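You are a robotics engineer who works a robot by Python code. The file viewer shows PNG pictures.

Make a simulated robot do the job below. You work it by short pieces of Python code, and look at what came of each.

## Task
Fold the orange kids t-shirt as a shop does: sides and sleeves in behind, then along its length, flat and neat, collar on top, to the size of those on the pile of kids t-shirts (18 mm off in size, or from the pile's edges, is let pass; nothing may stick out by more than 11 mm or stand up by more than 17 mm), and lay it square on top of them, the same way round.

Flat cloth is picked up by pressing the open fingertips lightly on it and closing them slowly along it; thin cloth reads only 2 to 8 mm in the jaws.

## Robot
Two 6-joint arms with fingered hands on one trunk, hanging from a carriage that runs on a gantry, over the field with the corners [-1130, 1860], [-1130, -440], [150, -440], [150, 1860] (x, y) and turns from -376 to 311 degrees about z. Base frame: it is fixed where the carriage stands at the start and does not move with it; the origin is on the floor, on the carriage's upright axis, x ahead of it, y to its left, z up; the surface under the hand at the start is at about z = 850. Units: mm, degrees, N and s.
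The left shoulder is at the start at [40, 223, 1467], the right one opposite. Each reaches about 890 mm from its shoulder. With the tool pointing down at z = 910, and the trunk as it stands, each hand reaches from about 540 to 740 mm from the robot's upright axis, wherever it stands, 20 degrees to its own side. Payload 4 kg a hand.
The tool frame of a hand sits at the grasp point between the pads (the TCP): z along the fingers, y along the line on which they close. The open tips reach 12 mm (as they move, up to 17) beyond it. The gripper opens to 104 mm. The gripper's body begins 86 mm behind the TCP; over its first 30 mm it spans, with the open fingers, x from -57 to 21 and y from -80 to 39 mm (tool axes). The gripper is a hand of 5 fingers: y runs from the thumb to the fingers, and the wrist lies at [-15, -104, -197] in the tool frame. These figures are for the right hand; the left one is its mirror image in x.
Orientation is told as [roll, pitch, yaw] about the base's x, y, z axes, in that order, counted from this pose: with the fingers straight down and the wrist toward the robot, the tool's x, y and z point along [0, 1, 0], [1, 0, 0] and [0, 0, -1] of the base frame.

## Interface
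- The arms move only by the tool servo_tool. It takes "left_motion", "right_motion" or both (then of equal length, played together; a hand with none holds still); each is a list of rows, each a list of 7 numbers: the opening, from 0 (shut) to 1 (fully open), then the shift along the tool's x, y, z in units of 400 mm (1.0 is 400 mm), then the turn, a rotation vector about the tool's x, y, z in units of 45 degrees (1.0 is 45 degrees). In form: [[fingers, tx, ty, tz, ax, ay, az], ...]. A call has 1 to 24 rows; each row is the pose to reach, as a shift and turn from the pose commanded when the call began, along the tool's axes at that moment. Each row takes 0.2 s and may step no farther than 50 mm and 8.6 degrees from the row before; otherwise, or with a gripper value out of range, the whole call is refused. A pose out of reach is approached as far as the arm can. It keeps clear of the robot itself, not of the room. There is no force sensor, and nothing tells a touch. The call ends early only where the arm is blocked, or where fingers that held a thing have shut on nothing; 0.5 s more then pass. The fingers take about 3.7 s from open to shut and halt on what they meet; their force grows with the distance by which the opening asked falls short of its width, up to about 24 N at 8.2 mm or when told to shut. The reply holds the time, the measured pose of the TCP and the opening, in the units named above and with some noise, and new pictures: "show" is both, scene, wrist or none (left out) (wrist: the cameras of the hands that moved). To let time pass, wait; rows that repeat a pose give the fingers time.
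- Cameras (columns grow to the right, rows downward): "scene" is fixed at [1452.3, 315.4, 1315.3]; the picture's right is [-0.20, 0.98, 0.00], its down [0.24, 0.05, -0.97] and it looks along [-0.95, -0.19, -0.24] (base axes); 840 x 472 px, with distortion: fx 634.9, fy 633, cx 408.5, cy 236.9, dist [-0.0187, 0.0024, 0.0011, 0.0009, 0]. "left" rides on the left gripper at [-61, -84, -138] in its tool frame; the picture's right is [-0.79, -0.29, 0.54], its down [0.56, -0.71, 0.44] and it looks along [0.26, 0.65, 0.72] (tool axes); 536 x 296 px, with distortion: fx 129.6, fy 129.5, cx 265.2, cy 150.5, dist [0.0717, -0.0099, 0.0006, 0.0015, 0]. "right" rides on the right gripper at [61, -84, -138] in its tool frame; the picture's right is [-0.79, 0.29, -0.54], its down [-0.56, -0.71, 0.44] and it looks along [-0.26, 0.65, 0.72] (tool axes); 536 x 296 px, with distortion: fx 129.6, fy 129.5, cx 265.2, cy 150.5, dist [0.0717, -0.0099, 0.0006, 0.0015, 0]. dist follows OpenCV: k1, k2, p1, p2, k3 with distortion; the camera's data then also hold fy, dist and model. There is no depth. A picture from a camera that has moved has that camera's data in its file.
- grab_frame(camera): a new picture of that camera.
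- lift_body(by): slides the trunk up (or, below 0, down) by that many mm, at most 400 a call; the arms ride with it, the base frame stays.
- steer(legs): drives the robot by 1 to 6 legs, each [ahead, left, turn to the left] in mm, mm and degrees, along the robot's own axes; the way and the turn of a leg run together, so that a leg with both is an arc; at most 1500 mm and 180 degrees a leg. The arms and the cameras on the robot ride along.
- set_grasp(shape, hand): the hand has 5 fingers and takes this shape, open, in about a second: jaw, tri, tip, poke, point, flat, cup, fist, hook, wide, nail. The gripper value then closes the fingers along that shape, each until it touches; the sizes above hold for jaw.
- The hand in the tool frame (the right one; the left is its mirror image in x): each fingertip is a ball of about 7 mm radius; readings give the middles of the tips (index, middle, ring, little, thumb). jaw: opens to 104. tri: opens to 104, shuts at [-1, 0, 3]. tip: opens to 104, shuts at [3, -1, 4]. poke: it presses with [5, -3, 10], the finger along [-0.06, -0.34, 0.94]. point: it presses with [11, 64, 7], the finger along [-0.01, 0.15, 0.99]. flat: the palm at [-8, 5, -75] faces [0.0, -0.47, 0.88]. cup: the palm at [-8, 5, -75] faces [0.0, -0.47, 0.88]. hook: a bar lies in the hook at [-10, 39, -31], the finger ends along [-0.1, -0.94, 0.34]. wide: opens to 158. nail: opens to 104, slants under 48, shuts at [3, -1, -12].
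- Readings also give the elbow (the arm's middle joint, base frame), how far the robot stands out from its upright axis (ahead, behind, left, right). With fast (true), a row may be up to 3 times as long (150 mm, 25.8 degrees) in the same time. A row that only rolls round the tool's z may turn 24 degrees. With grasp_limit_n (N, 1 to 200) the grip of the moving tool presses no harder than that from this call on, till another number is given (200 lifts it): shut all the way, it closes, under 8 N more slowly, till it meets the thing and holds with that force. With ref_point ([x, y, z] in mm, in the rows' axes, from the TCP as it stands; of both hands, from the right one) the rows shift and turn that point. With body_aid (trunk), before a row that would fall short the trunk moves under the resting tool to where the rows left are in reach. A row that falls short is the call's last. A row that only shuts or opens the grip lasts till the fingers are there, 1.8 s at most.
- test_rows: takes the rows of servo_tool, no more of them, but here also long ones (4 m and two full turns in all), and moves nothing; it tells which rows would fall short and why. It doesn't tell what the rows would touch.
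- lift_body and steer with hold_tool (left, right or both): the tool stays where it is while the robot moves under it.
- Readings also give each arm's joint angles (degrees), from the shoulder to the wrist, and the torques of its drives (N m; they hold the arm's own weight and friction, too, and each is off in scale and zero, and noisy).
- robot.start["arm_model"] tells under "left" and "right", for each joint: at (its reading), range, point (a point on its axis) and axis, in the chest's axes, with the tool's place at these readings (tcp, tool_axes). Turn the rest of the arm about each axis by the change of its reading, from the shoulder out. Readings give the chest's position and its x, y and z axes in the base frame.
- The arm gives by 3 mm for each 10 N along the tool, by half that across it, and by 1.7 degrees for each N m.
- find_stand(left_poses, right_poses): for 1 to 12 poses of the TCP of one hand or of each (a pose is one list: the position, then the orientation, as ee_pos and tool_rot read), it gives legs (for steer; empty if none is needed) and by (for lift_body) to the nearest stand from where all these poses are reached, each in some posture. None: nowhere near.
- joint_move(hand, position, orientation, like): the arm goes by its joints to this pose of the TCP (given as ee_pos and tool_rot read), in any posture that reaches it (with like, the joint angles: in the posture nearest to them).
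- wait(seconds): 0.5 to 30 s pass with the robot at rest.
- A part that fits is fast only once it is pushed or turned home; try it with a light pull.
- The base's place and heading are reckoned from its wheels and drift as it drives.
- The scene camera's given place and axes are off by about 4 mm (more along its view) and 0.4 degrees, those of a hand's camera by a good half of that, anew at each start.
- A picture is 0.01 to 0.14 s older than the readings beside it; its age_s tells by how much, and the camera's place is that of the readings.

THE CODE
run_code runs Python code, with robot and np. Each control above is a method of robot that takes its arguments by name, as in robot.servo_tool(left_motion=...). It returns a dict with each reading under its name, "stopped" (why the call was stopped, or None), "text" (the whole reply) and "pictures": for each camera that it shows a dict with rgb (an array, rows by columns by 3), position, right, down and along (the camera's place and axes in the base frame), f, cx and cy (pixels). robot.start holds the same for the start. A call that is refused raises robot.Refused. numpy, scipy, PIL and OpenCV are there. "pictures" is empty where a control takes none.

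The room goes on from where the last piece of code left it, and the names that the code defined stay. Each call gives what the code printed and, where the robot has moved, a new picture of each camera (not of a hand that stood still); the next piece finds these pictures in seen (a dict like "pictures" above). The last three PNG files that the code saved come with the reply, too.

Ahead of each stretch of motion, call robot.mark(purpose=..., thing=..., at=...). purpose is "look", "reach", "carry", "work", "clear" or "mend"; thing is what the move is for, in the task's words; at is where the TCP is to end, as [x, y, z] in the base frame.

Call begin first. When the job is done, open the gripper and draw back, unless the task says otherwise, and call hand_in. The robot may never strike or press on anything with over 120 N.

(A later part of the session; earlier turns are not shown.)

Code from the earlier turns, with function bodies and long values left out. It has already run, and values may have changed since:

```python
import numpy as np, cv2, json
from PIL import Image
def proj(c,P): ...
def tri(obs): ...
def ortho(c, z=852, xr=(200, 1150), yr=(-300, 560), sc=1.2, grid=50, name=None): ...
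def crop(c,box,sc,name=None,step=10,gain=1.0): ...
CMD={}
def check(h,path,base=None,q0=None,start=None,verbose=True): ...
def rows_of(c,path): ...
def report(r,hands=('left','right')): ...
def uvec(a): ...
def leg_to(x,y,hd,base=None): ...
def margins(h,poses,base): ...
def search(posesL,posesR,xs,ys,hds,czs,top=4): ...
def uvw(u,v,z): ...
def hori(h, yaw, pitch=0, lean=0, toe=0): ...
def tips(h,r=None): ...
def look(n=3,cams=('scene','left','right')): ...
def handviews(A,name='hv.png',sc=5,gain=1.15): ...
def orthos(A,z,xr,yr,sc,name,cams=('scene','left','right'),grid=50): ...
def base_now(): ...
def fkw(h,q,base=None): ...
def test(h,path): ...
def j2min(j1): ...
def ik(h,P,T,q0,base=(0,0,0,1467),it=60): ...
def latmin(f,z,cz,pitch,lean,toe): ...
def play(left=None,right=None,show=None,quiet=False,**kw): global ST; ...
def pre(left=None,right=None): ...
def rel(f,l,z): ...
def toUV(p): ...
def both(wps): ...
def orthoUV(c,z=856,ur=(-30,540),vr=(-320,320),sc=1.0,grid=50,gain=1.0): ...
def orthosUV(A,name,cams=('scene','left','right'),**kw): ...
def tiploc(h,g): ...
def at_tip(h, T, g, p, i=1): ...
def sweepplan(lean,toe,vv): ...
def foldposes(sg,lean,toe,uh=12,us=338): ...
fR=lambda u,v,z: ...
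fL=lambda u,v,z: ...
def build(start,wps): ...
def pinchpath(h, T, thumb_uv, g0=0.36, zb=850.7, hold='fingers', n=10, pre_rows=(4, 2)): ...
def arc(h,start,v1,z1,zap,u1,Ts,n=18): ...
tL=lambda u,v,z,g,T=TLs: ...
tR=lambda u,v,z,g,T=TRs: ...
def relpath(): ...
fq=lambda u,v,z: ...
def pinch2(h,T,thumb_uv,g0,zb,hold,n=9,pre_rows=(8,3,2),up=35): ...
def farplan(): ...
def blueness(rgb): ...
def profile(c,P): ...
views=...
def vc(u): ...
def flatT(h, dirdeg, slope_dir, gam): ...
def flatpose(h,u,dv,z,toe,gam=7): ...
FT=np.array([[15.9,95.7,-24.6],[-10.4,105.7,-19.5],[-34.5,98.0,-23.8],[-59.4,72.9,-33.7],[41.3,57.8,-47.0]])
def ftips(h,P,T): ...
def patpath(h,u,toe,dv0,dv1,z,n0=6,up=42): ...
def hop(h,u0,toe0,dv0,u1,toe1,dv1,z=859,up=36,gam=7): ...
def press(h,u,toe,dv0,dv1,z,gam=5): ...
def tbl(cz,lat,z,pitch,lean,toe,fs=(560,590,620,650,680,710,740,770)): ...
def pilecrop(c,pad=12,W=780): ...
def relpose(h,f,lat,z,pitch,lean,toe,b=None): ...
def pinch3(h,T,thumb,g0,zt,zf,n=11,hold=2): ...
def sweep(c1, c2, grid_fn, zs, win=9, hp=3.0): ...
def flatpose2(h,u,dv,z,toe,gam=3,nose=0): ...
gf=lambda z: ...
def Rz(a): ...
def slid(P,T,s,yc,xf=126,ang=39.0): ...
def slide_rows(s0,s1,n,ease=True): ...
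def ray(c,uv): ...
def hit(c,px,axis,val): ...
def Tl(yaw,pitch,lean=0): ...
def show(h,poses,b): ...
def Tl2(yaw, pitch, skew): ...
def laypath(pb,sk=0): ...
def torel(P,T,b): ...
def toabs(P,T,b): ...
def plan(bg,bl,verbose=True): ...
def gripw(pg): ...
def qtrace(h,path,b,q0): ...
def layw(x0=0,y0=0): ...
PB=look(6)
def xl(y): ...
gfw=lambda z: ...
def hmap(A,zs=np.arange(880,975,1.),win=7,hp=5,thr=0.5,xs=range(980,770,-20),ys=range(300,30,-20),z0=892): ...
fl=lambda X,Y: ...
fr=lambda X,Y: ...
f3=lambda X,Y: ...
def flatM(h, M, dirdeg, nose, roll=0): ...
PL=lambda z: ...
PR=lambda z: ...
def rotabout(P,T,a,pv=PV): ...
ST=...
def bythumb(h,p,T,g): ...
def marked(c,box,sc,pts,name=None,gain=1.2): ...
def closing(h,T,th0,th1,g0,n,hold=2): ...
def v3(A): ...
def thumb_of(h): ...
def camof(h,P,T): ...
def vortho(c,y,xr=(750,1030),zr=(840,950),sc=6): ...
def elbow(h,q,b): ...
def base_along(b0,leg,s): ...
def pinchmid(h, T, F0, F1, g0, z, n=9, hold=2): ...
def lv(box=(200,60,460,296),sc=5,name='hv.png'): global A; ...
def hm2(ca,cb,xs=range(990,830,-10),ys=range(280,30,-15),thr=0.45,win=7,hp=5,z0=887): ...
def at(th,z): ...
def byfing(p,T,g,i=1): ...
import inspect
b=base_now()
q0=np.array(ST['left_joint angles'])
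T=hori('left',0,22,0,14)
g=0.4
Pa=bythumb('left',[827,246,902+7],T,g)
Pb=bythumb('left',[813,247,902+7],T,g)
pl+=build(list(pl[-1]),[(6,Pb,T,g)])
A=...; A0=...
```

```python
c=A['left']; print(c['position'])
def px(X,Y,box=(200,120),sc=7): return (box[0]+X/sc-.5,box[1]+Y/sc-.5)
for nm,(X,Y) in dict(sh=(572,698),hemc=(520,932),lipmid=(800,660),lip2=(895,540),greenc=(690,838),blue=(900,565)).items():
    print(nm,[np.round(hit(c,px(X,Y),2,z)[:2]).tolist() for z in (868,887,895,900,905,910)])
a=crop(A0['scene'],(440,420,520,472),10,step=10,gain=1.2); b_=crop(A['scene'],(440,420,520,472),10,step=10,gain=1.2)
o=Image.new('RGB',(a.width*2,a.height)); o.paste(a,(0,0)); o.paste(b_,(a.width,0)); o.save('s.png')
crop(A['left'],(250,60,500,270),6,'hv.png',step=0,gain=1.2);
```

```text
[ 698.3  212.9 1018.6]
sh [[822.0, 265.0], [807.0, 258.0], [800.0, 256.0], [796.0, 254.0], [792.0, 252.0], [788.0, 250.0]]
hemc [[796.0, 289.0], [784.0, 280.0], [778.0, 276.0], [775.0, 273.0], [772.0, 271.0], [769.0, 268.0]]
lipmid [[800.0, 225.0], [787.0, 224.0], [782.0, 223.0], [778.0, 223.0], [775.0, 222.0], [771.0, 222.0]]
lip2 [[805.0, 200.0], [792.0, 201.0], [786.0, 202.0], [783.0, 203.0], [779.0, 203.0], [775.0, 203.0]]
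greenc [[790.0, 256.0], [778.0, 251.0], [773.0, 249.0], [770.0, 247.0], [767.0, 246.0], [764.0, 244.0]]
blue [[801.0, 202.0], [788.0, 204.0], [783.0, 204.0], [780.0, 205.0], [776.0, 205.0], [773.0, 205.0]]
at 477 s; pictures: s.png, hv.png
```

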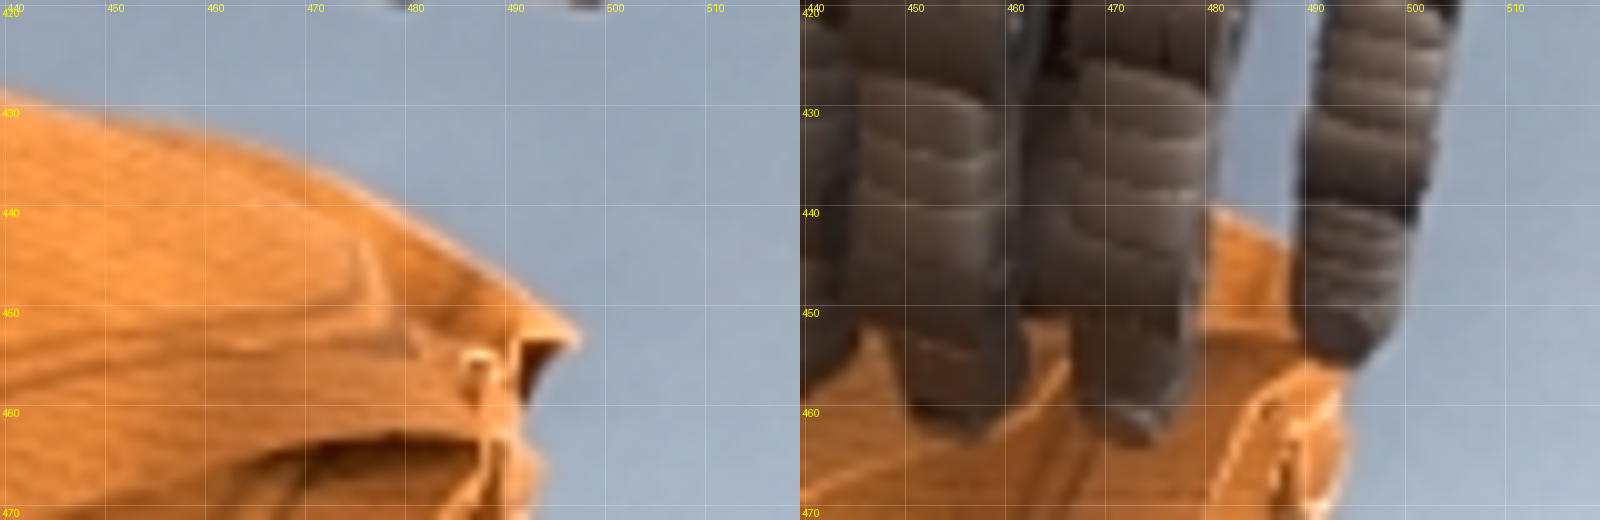

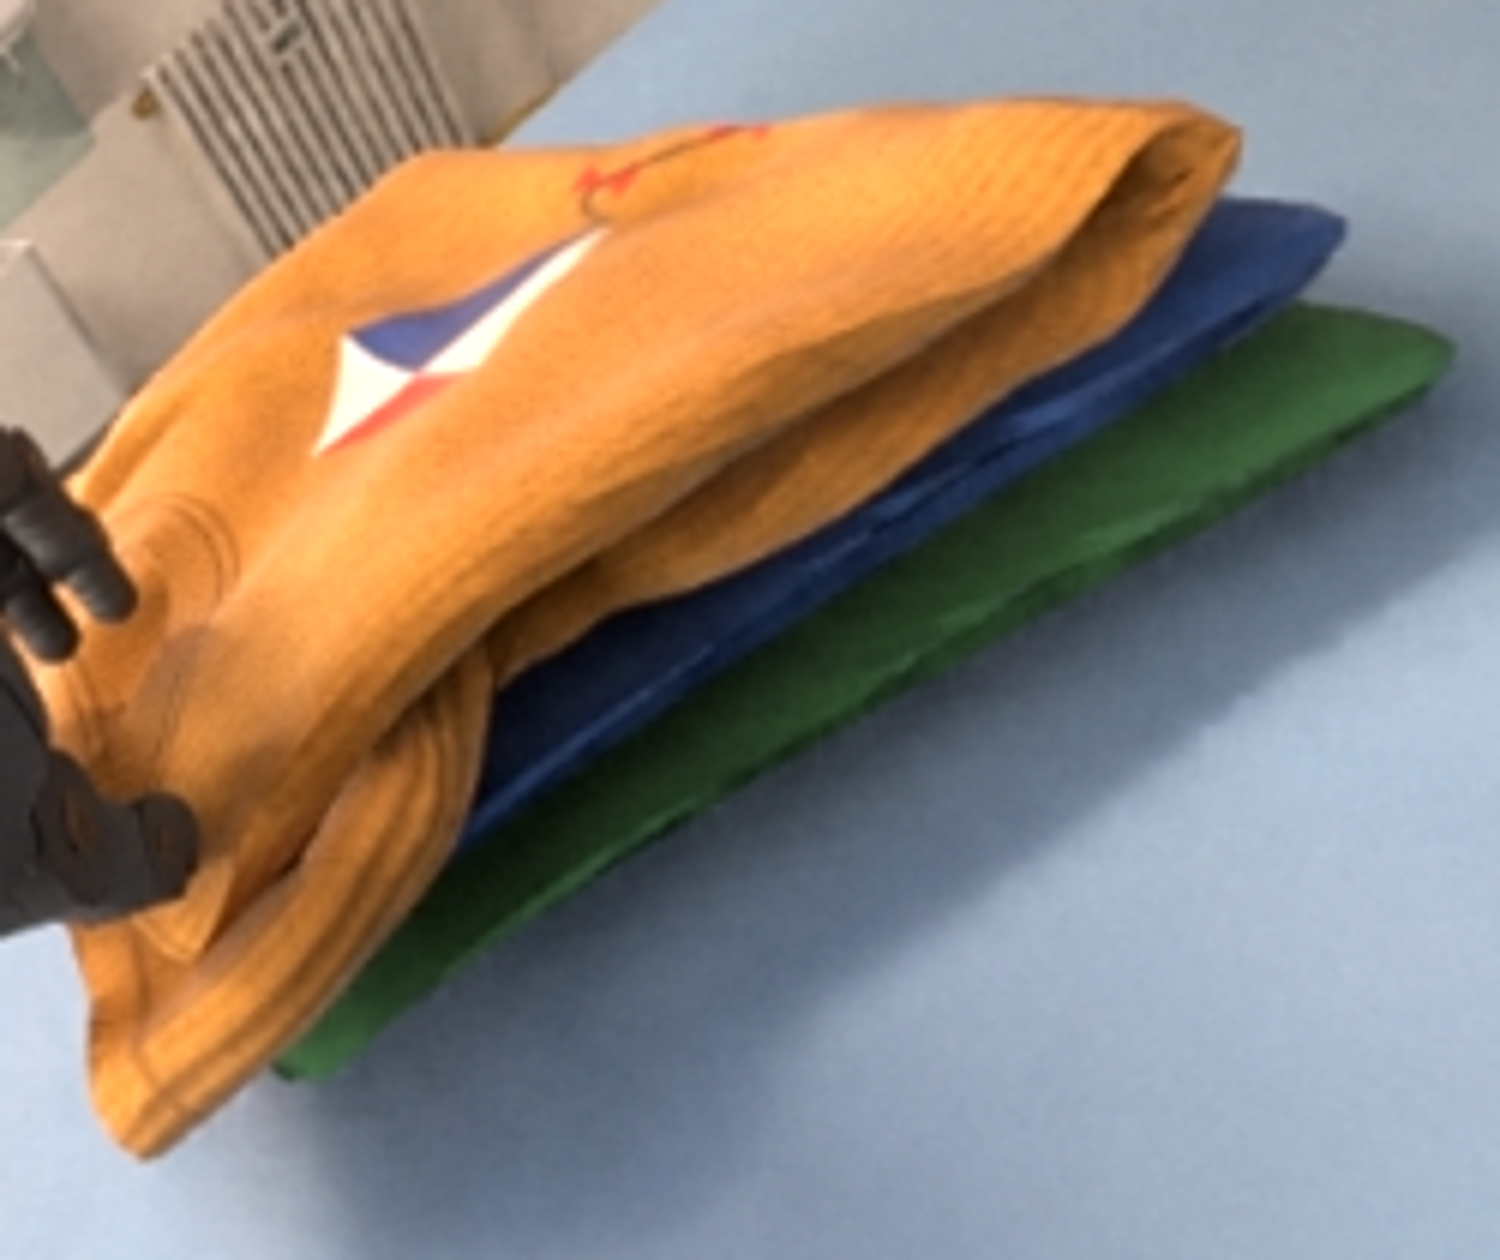

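```python
c0=robot.start['pictures']['scene']
a=crop(c0,(270,410,520,472),6,step=10,gain=1.3); b_=crop(A0['scene'],(270,410,520,472),6,step=10,gain=1.1)
o=Image.new('RGB',(a.width,a.height*2)); o.paste(a,(0,0)); o.paste(b_,(0,a.height)); o.save('s.png')
found=[]
def scan(n,v,d=0):
    if isinstance(v,dict):
        if 'rgb' in v and 'position' in v: found.append((n,v)); return
        if d<3:
            for k,w in v.items(): scan(f'{n}[{k!r}]',w,d+1)
    elif isinstance(v,(list,tuple)) and d<2 and len(v)<60:
        for i,w in enumerate(v): scan(f'{n}[{i}]',w,d+1)
for k,v in list(globals().items()):
    if not k.startswith('__') and k!='found': scan(k,v)
seenid=set()
for n,v in found:
    if id(v) in seenid or v['rgb'].shape[1]!=536: continue
    seenid.add(id(v))
    uv=proj(v,np.array([[880,150,887.],[800,260,887],[980,255,887]]))
    if (uv[:,0]>0).all() and (uv[:,0]<535).all() and (uv[:,1]>0).all() and (uv[:,1]<295).all():
        col=v['rgb'][int(uv[0,1]),int(uv[0,0])]
        print(n,np.round(v['position']),col)
```

```text
seen['left'] [ 698.  213. 1019.] [237 152  74]
L [ 757.  309. 1164.] [242 157  77]
A0['left'] [ 794.  228. 1145.] [203 123  50]
c [ 698.  213. 1019.] [234 150  75]
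A1['left'] [ 746.  402. 1030.] [207 138  87]
A1['right'] [ 758.  -20. 1169.] [184  88  65]
A2['left'] [ 405.  424. 1177.] [90 79 78]
A2['right'] [ 170.  160. 1177.] [103 114 153]
Aa['left'] [ 450.  402. 1144.] [81 70 68]
A3['left'] [ 198.  236. 1120.] [ 96 105 141]
A3['right'] [ 478.  -25. 1136.] [30 27 26]
views['A0L'] [ 443.  271. 1296.] [ 79  97 142]
views['A0R'] [ 429.  -31. 1392.] [ 76  96 141]
views['A1L'] [ 639.  250. 1142.] [ 78  96 143]
views['A1R'] [ 630.   19. 1144.] [ 77  97 144]
A4['left'] [ 198.  236. 1120.] [ 97 105 140]
A4['right'] [ 478.  -25. 1136.] [33 28 28]
A5['left'] [ 360.  450. 1120.] [86 76 78]
A5['right'] [ 122.  149. 1136.] [113 123 160]
B['left'] [674. 260. 982.] [128  79  31]
B['right'] [ 632.    4. 1042.] [177 103  41]
A6['left'] [ 502.  254. 1112.] [79 69 71]
A6['right'] [ 377.   85. 1114.] [101 113 154]
A7['left'] [ 276.  427. 1112.] [104 112 150]
A7['right'] [ 145.  263. 1114.] [107 117 156]
A8['left'] [ 561.  140. 1102.] [ 81  97 140]
A8['right'] [ 493.   56. 1104.] [ 99 115 160]
A9['left'] [ 519.  169. 1118.] [71 64 66]
A9['right'] [ 450.   86. 1119.] [70 67 65]
A10['left'] [ 508.  233. 1089.] [16 13 13]
A10['right'] [ 382.   82. 1090.] [50 48 45]
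Bm [-58.  65. 948.] [123 120 133]
L_ [ 767.  309. 1164.] [220 136  57]
R_ [ 758.  -20. 1169.] [206 117  95]
PB['left'] [ 773.  232. 1316.] [ 73  96 147]
PB['right'] [ 324. -331. 1293.] [ 89 102 142]
C1['left'] [ 828.  301. 1118.] [244 159  68]
C1['right'] [ 526. -134. 1169.] [98 59 27]
C2['right'] [ 526. -134. 1168.] [94 57 26]
C3['left'] [ 725.  415. 1148.] [221 137  60]
C3['right'] [ 621.  -51. 1169.] [189 116  48]
C4['right'] [ 768.   21. 1166.] [198 119  46]
C5['left'] [ 729.  315. 1132.] [205 124  49]
C5['right'] [ 710.   13. 1129.] [181 107  43]
obs[0][0] [ 718.  231. 1113.] [153  85  30]
obs[1][0] [ 747.  264. 1090.] [144  82  37]
obs[2][0] [631. 235. 999.] [162  97  40]
R2 [ 526. -134. 1168.] [218 133  59]
C0['right'] [ 526. -134. 1169.] [78 46 18]
E3 [ 772.  224. 1043.] [140  81  35]
E4 [ 766.  243. 1037.] [101  54  22]
E5 [ 762.  202. 1034.] [139  81  38]
J2['left'] [ 793.  227. 1144.] [235 149  62]
at 477 s; pictures: s.png
```

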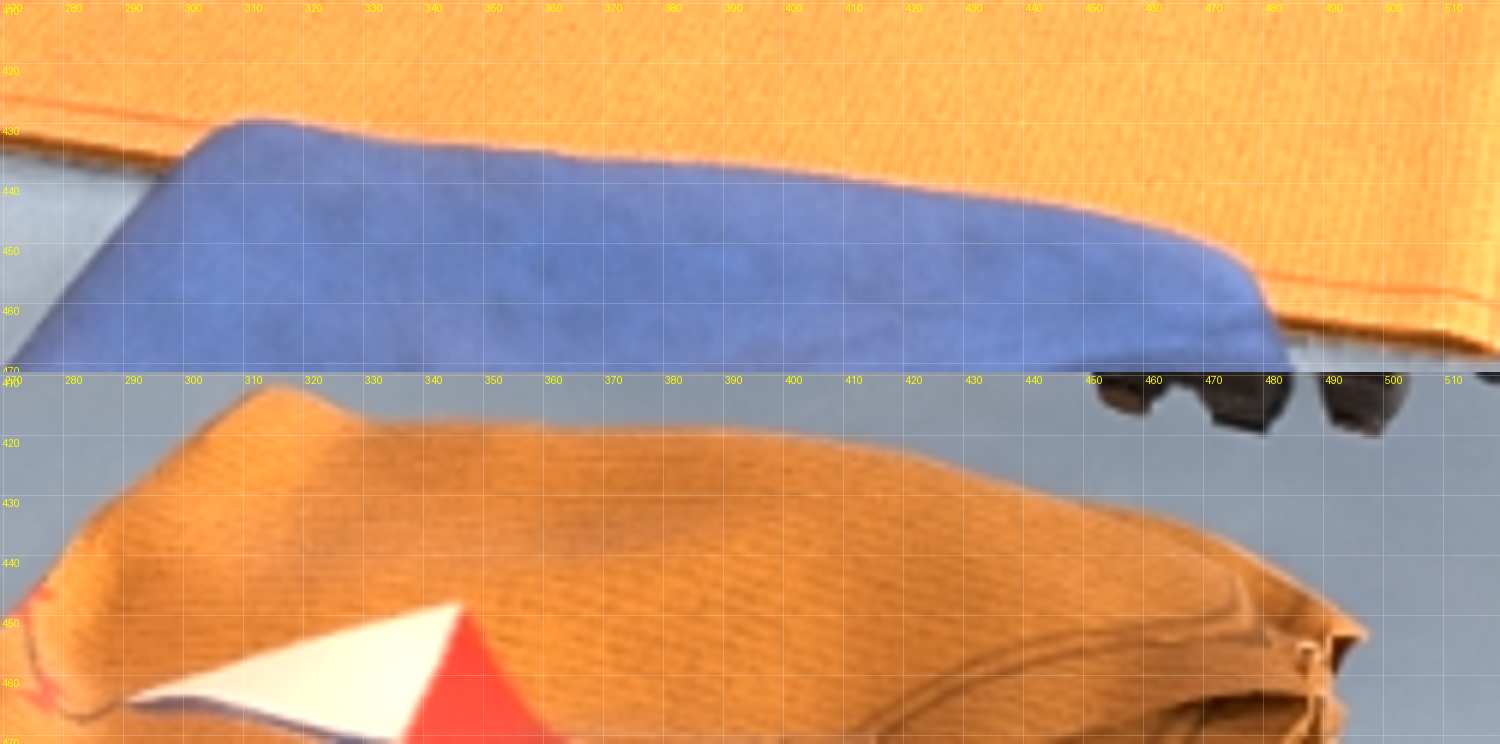

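```python
a=ortho(PB['left'],z=885,xr=(740,1030),yr=(-10,330),sc=2.6,grid=25)
b_=ortho(views['A1L'],z=885,xr=(740,1030),yr=(-10,330),sc=2.6,grid=25)
o=Image.new('RGB',(a.width*2,a.height)); o.paste(a,(0,0)); o.paste(b_,(a.width,0)); o.save('o.png')
uv=proj(views['A1L'],np.array([880,150,887.])); u,v=int(uv[0]),int(uv[1])
crop(views['A1L'],(u-70,v-50,u+80,v+60),10,'hv.png',step=0,gain=1.5);
```

```text
at 477 s; pictures: o.png, hv.png
```

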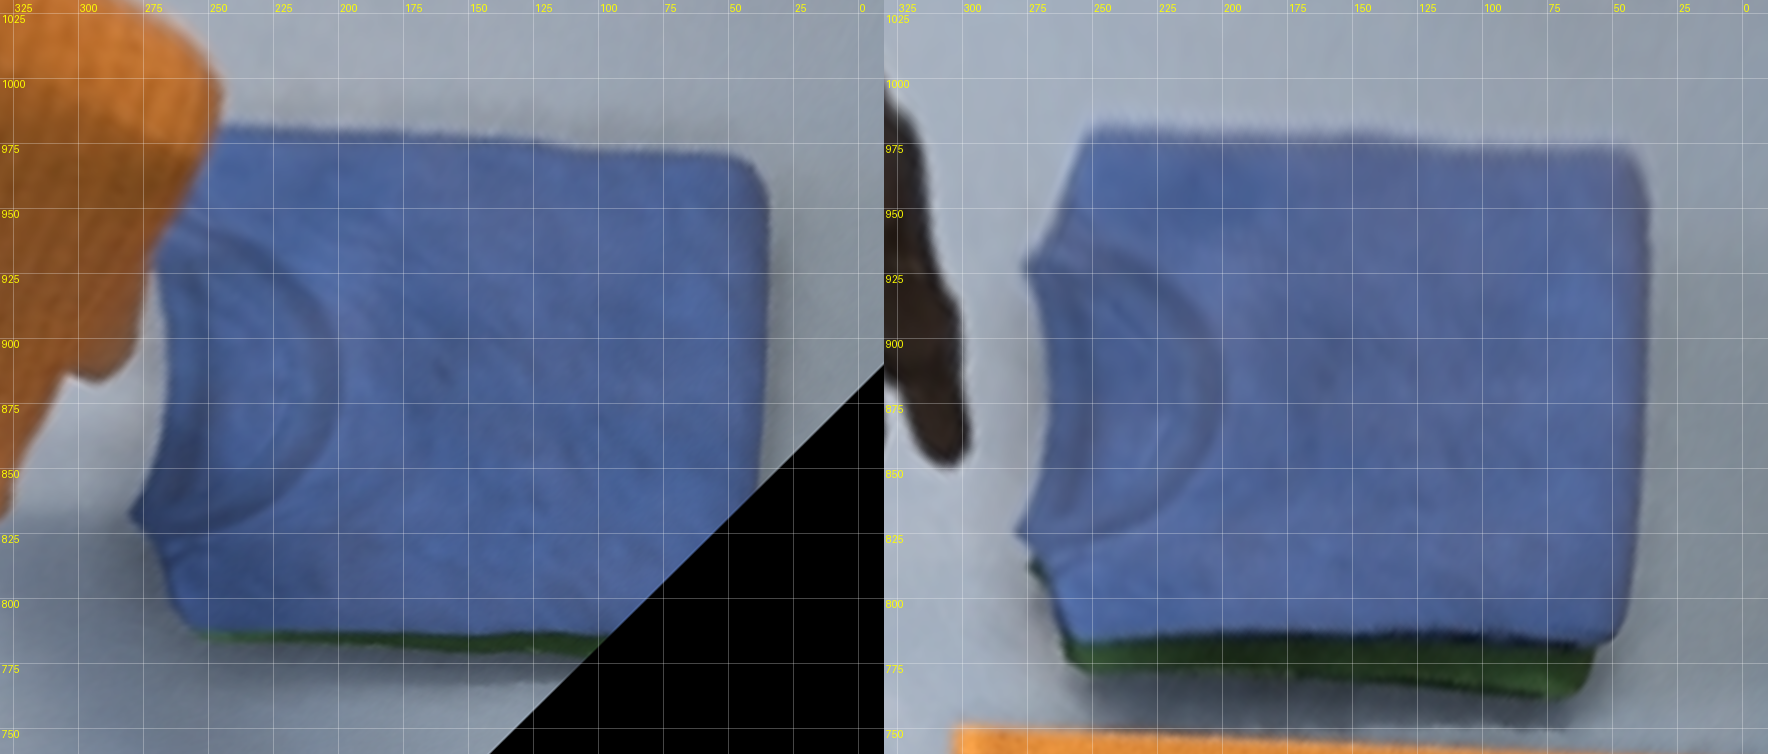

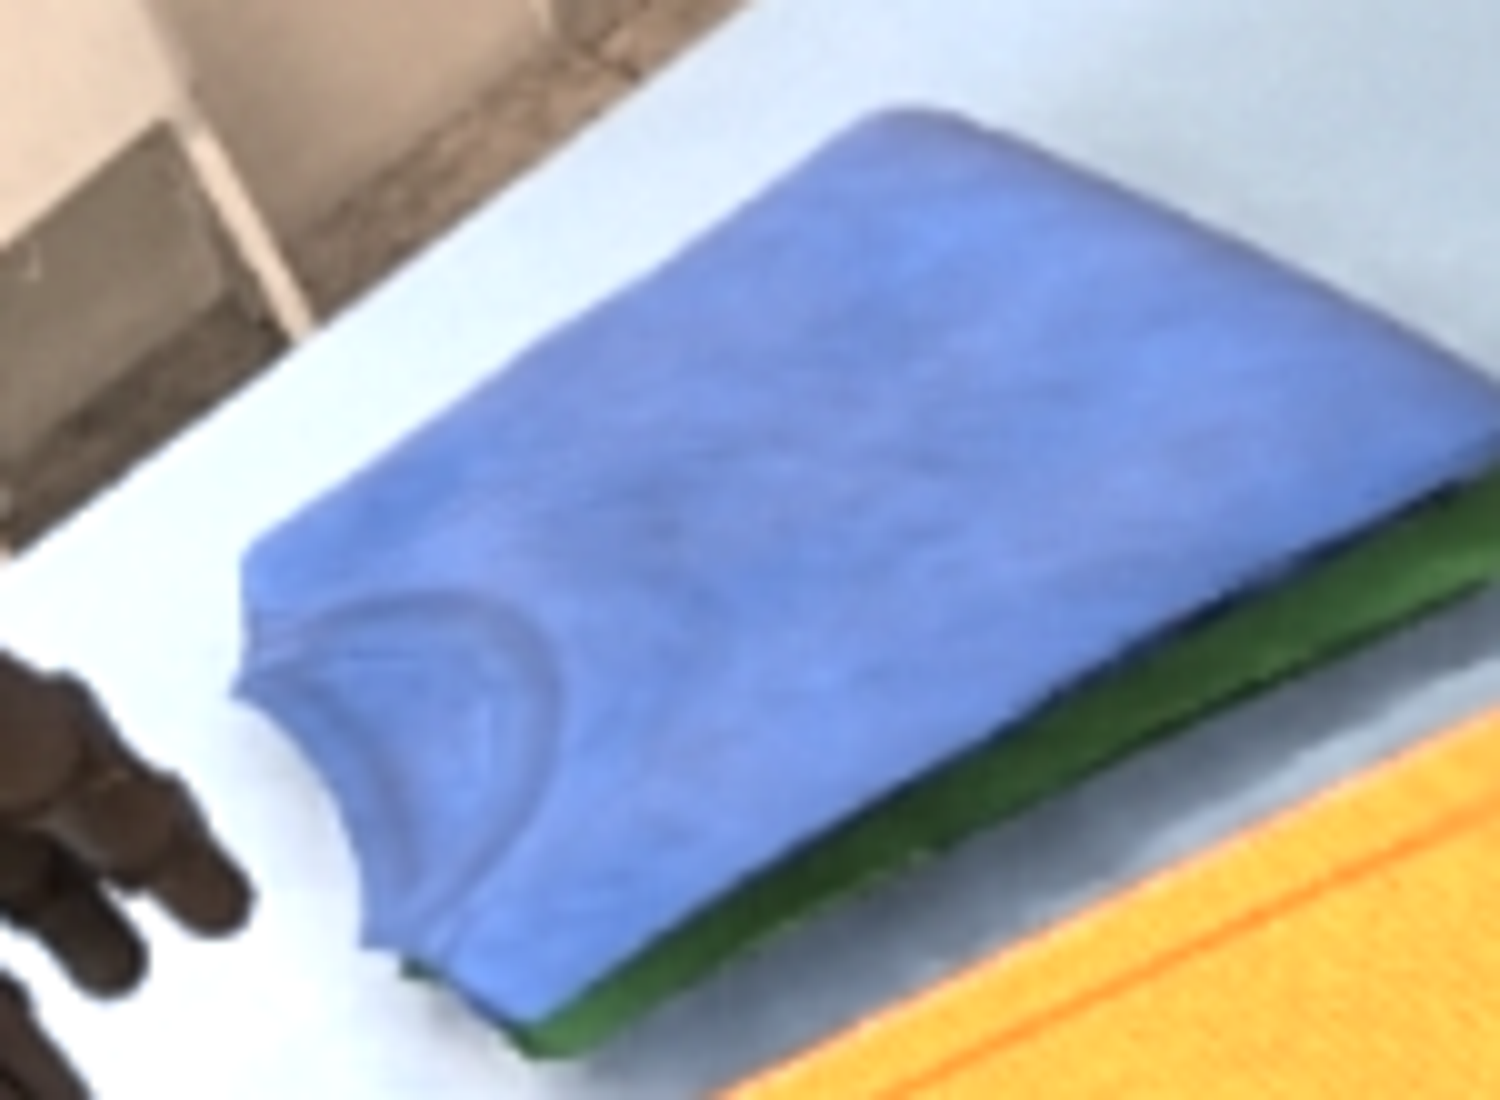

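```python
A0=A
Pb2=bythumb('left',[811,260,902+7],T,g)
pl=build(CMD['left'],[(6,Pb2,T,g)])
r=play(pl)
A=look(3); crop(A['left'],(230,60,500,280),6,'hv.png',step=0,gain=1.2); crop(A['scene'],(240,370,540,472),5,'s.png',step=0,gain=1.1); crop(A['right'],(0,0,150,110),8,'o.png',step=0,gain=1.15);
```

```text
t 478.0 stopped None base [149.5, 291.3, -46.9] chest 1245.5
  left [835.4, 254.4, 922.3] [-0.1, -22.0, -13.8] w 41.4 dev [-0.   0.5 -0.1] q [-4.3, 33.4, 0.0, 115.9, -8.7, -66.6, 50.5]
at 478 s; pictures: scene, left, hv.png, s.png, o.png
```

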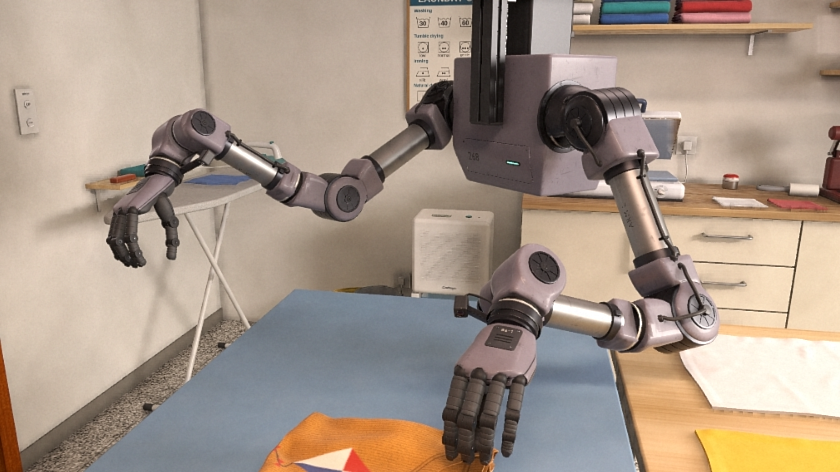

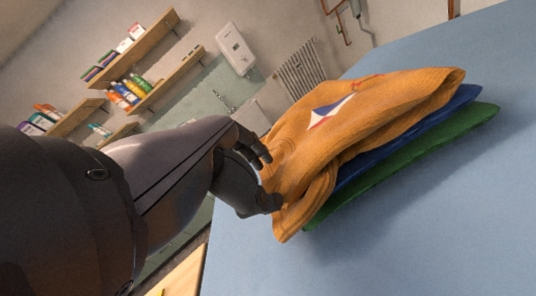

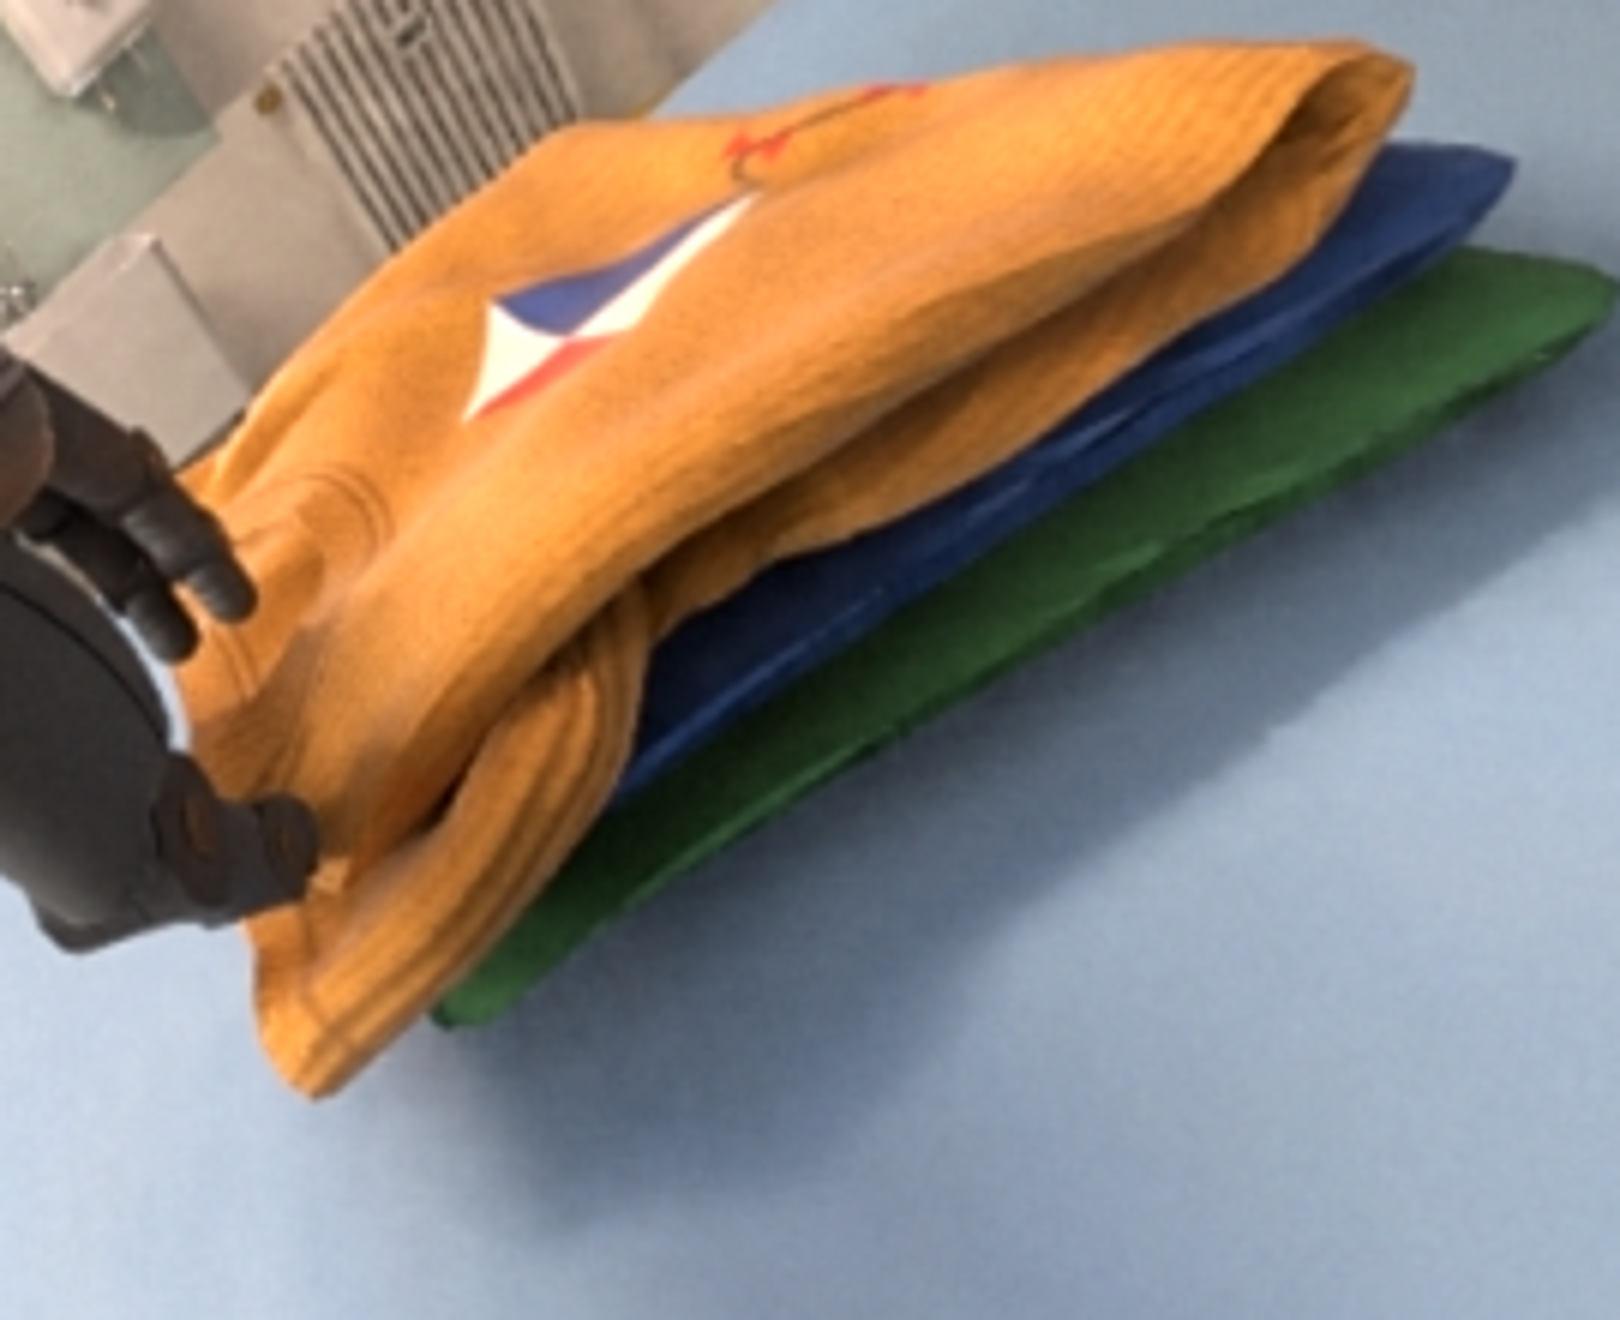

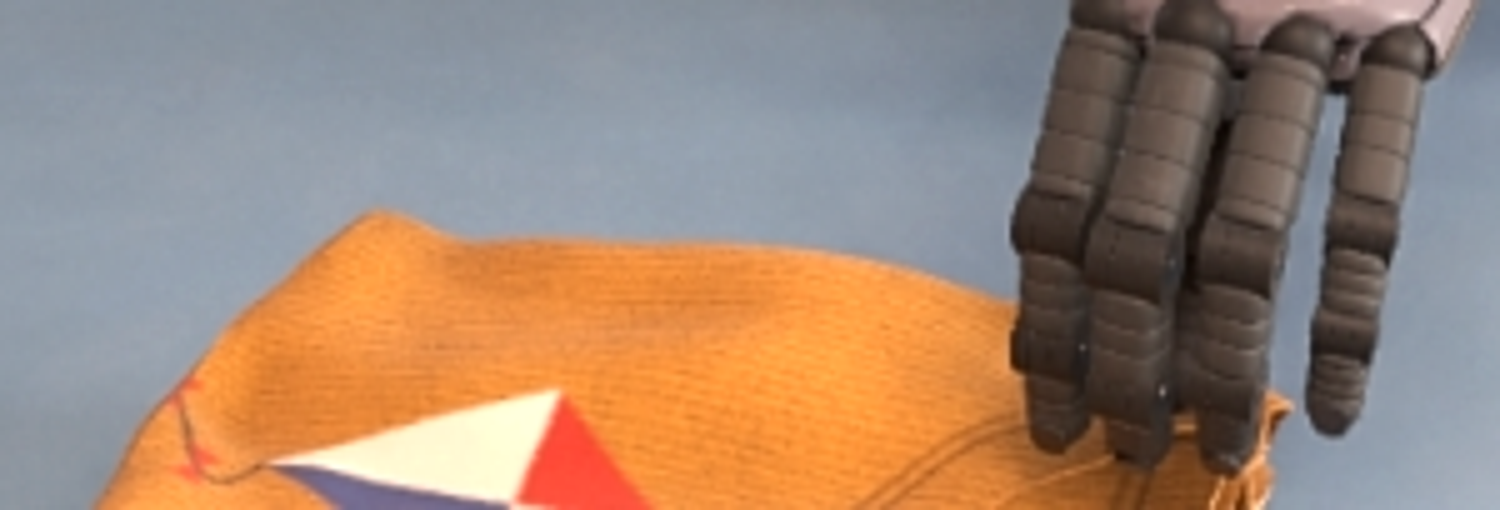

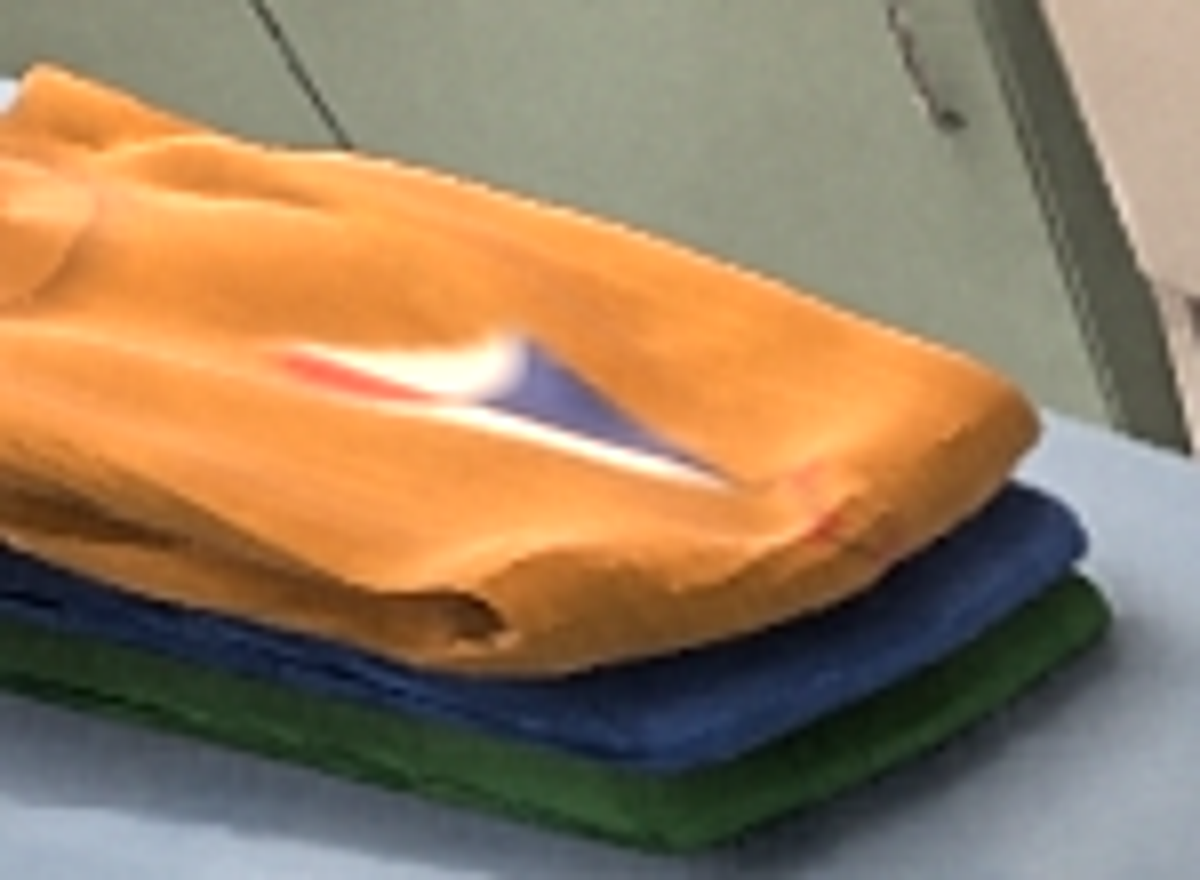

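```python
c=A['left']
def px(X,Y,box=(230,60),sc=6): return (box[0]+X/sc-.5,box[1]+Y/sc-.5)
def px0(X,Y,box=(250,60),sc=6): return (box[0]+X/sc-.5,box[1]+Y/sc-.5)
print('hemc tri',tri([(A['left'],px(316,1098)),(A0['left'],px0(146,1160))]))
print('stitch tri',tri([(A['left'],px(330,1040)),(A0['left'],px0(158,1098))]))
print('hemc scene',tri([(A['left'],px(316,1098)),(A['scene'],(498,451.5))]))
for nm,(X,Y) in dict(sh=(345,885),hemc=(316,1098),hemc2=(255,1030),lipmid=(540,885),lip2=(630,765)).items():
    print(nm,[np.round(hit(c,px(X,Y),2,z)[:2]).tolist() for z in (887,895,900,905,910)])
q0=np.array(ST['left_joint angles'])
for pitch,lean,toe,g in ((8,5,25,0.9),(0,5,25,0.9),(0,5,20,0.7),(8,5,20,0.6),(0,5,35,0.9)):
    T=hori('left',0,pitch,lean,toe)
    for p in ([760,258,895.5],[786,247,895.5]):
        P_=byfing(p,T,g); q,e,mg=ik('left',P_,T,q0,b)
        print(pitch,lean,toe,g,np.round(P_),np.round(q),round(e,2),round(mg,1),np.round(elbow('left',q,b)))
    print(np.round(P_+tiploc('left',g)@T.T).tolist())
```

```text
hemc tri (array([787.301574  , 282.9050761 , 880.62571653]), [0.24712978954663528, 0.24712978954677697])
stitch tri (array([789.38709   , 274.00423336, 887.014996  ]), [0.5082982223332193, 0.5082982223331813])
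hemc scene (array([782.78117527, 284.37982965, 886.80820577]), [3.934377547817876, 3.9343775478179412])
sh [[811.0, 258.0], [804.0, 256.0], [800.0, 255.0], [796.0, 254.0], [791.0, 252.0]]
hemc [[783.0, 280.0], [777.0, 277.0], [774.0, 275.0], [771.0, 273.0], [768.0, 271.0]]
hemc2 [[800.0, 287.0], [794.0, 283.0], [790.0, 281.0], [786.0, 279.0], [782.0, 276.0]]
lipmid [[786.0, 228.0], [780.0, 228.0], [777.0, 228.0], [773.0, 227.0], [770.0, 227.0]]
lip2 [[792.0, 202.0], [786.0, 203.0], [783.0, 204.0], [779.0, 205.0], [775.0, 206.0]]
8 5 25 0.9 [707. 272. 893.] [-27.  48.   0. 135.   7. -66.  61.] 0.0 9.4 [ 473.  642. 1027.]
8 5 25 0.9 [733. 261. 893.] [-20.  45.   0. 130.  10. -68.  55.] 0.02 13.6 [ 479.  618. 1007.]
[[776.0, 229.0, 897.0], [786.0, 247.0, 896.0], [795.0, 266.0, 898.0], [800.0, 290.0, 911.0], [685.0, 283.0, 883.0]]
0 5 25 0.9 [707. 272. 900.] [-22.  55.   0. 135.  20. -73.  62.] 0.01 9.0 [ 510.  638. 1050.]
0 5 25 0.9 [733. 261. 900.] [-14.  49.   0. 130.  22. -76.  54.] 0.0 13.8 [ 508.  608. 1018.]
[[776.0, 229.0, 898.0], [786.0, 247.0, 896.0], [795.0, 266.0, 898.0], [802.0, 289.0, 911.0], [685.0, 283.0, 898.0]]
0 5 20 0.7 [716. 264. 900.] [-14.  42.   0. 133.  16. -83.  55.] 0.04 11.0 [485. 594. 992.]
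0 5 20 0.7 [742. 253. 900.] [ -8.  40.   0. 128.  17. -84.  50.] 0.02 16.1 [494. 567. 980.]
[[779.0, 229.0, 896.0], [786.0, 247.0, 896.0], [794.0, 266.0, 897.0], [799.0, 288.0, 908.0], [703.0, 267.0, 897.0]]
8 5 20 0.6 [721. 262. 895.] [-18.  38.   0. 132.   5. -75.  54.] 0.01 11.6 [453. 595. 977.]
8 5 20 0.6 [747. 251. 895.] [-12.  37.   0. 128.   7. -75.  50.] 0.0 16.2 [466. 573. 969.]
[[779.0, 229.0, 896.0], [786.0, 247.0, 896.0], [793.0, 265.0, 897.0], [798.0, 288.0, 908.0], [712.0, 263.0, 887.0]]
0 5 35 0.9 [710. 281. 900.] [-29.  67.   0. 134.  29. -58.  60.] 42.56 9.6 [ 543.  656. 1115.]
0 5 35 0.9 [736. 270. 900.] [-30.  76.   0. 129.  27. -52.  68.] 1.07 15.3 [ 569.  652. 1156.]
[[773.0, 231.0, 898.0], [786.0, 247.0, 896.0], [798.0, 264.0, 898.0], [809.0, 286.0, 911.0], [693.0, 300.0, 898.0]]
at 478 s; pictures: none, as the robot has not moved
```

```python
T=hori('left',0,28,0,16); g=0.62
def TH(p,T_=None,g_=None): return bythumb('left',p,T if T_ is None else T_,g if g_ is None else g_)
for p in ([766,297,885],[783,283,889],[797,269,901]):
    P_=TH(p); q,e,mg=ik('left',P_,T,q0,b); print(np.round(q),round(e,2),round(mg,1),np.round(elbow('left',q,b)),np.round(P_+tiploc('left',g)@T.T).tolist())
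Tm=hori('left',0,25,0,15)
pl=build(CMD['left'],[(3,TH([808,263,929],CMD['left'][1],0.42),CMD['left'][1],0.42),(4,TH([774,292,918],Tm,0.55),Tm,0.55),(4,TH([766,298,885]),T,g)])
print(pre(pl))
```

```text
[-22.  40.   0. 120. -20. -56.  68.] 0.0 23.7 [451. 613. 989.] [[829.0, 270.0, 920.0], [835.0, 288.0, 921.0], [839.0, 307.0, 924.0], [838.0, 330.0, 935.0], [766.0, 297.0, 885.0]]
[-16.  37.   0. 118. -18. -56.  62.] 0.0 26.1 [456. 587. 972.] [[846.0, 256.0, 924.0], [852.0, 274.0, 925.0], [856.0, 293.0, 928.0], [855.0, 316.0, 939.0], [783.0, 283.0, 889.0]]
[-11.  35.   0. 117. -16. -58.  57.] 0.0 27.3 [465. 563. 963.] [[860.0, 242.0, 936.0], [866.0, 260.0, 937.0], [870.0, 279.0, 940.0], [869.0, 302.0, 951.0], [797.0, 269.0, 901.0]]
left: rows 11 margin 19.7 at 6 q=[-18.  45.   0. 124. -12. -64.  65.] err 0.0 step 13.3mm 0.8deg dq 4.7 elbow z 959
True
at 478 s; pictures: scene
```

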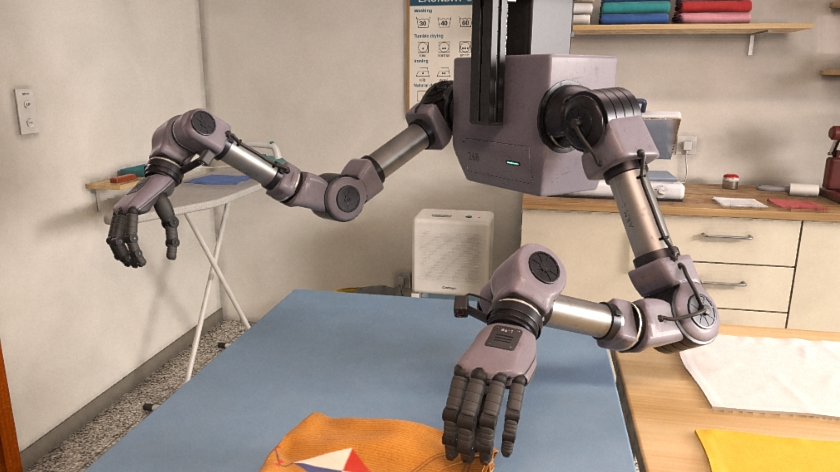

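```python
T=hori('left',0,33,0,16); g=0.7
Tm=hori('left',0,28,0,15)
pl=build(CMD['left'],[(3,TH([808,263,929],CMD['left'][1],0.44),CMD['left'][1],0.44),(4,TH([774,292,918],Tm,0.62),Tm,0.62),(4,TH([765,298,885]),T,g)])
robot.mark(purpose='mend',thing='orange kids t-shirt: tuck in the near hem corner',at=[float(v) for v in TH([797,269,901])])
if pre(pl):
    r=play(pl); print(np.round(tips('left')))
    A0=A; A=look(3); crop(A['left'],(230,80,430,240),8,'hv.png',step=0,gain=1.2); crop(A['scene'],(380,380,560,472),8,'s.png',step=0,gain=1.1)
    print(A['left']['position'])
```

```text
left: rows 11 margin 20.4 at 6 q=[-19.  44.   0. 124. -16. -62.  67.] err 0.0 step 13.1mm 1.5deg dq 5.2 elbow z 960
t 480.7 stopped None base [149.5, 291.3, -46.9] chest 1245.5
  left [797.6, 289.8, 910.1] [0.0, -32.7, -16.1] w 74.0 dev [ 0.4  1.  -0.1] q [-23.7, 39.8, 0.0, 119.0, -28.4, -51.8, 73.9]
[[832. 270. 930.]
 [838. 289. 930.]
 [841. 308. 933.]
 [840. 332. 944.]
 [764. 299. 884.]]
[642.1 271.  980.3]
at 481 s; pictures: scene, left, hv.png, s.png
```

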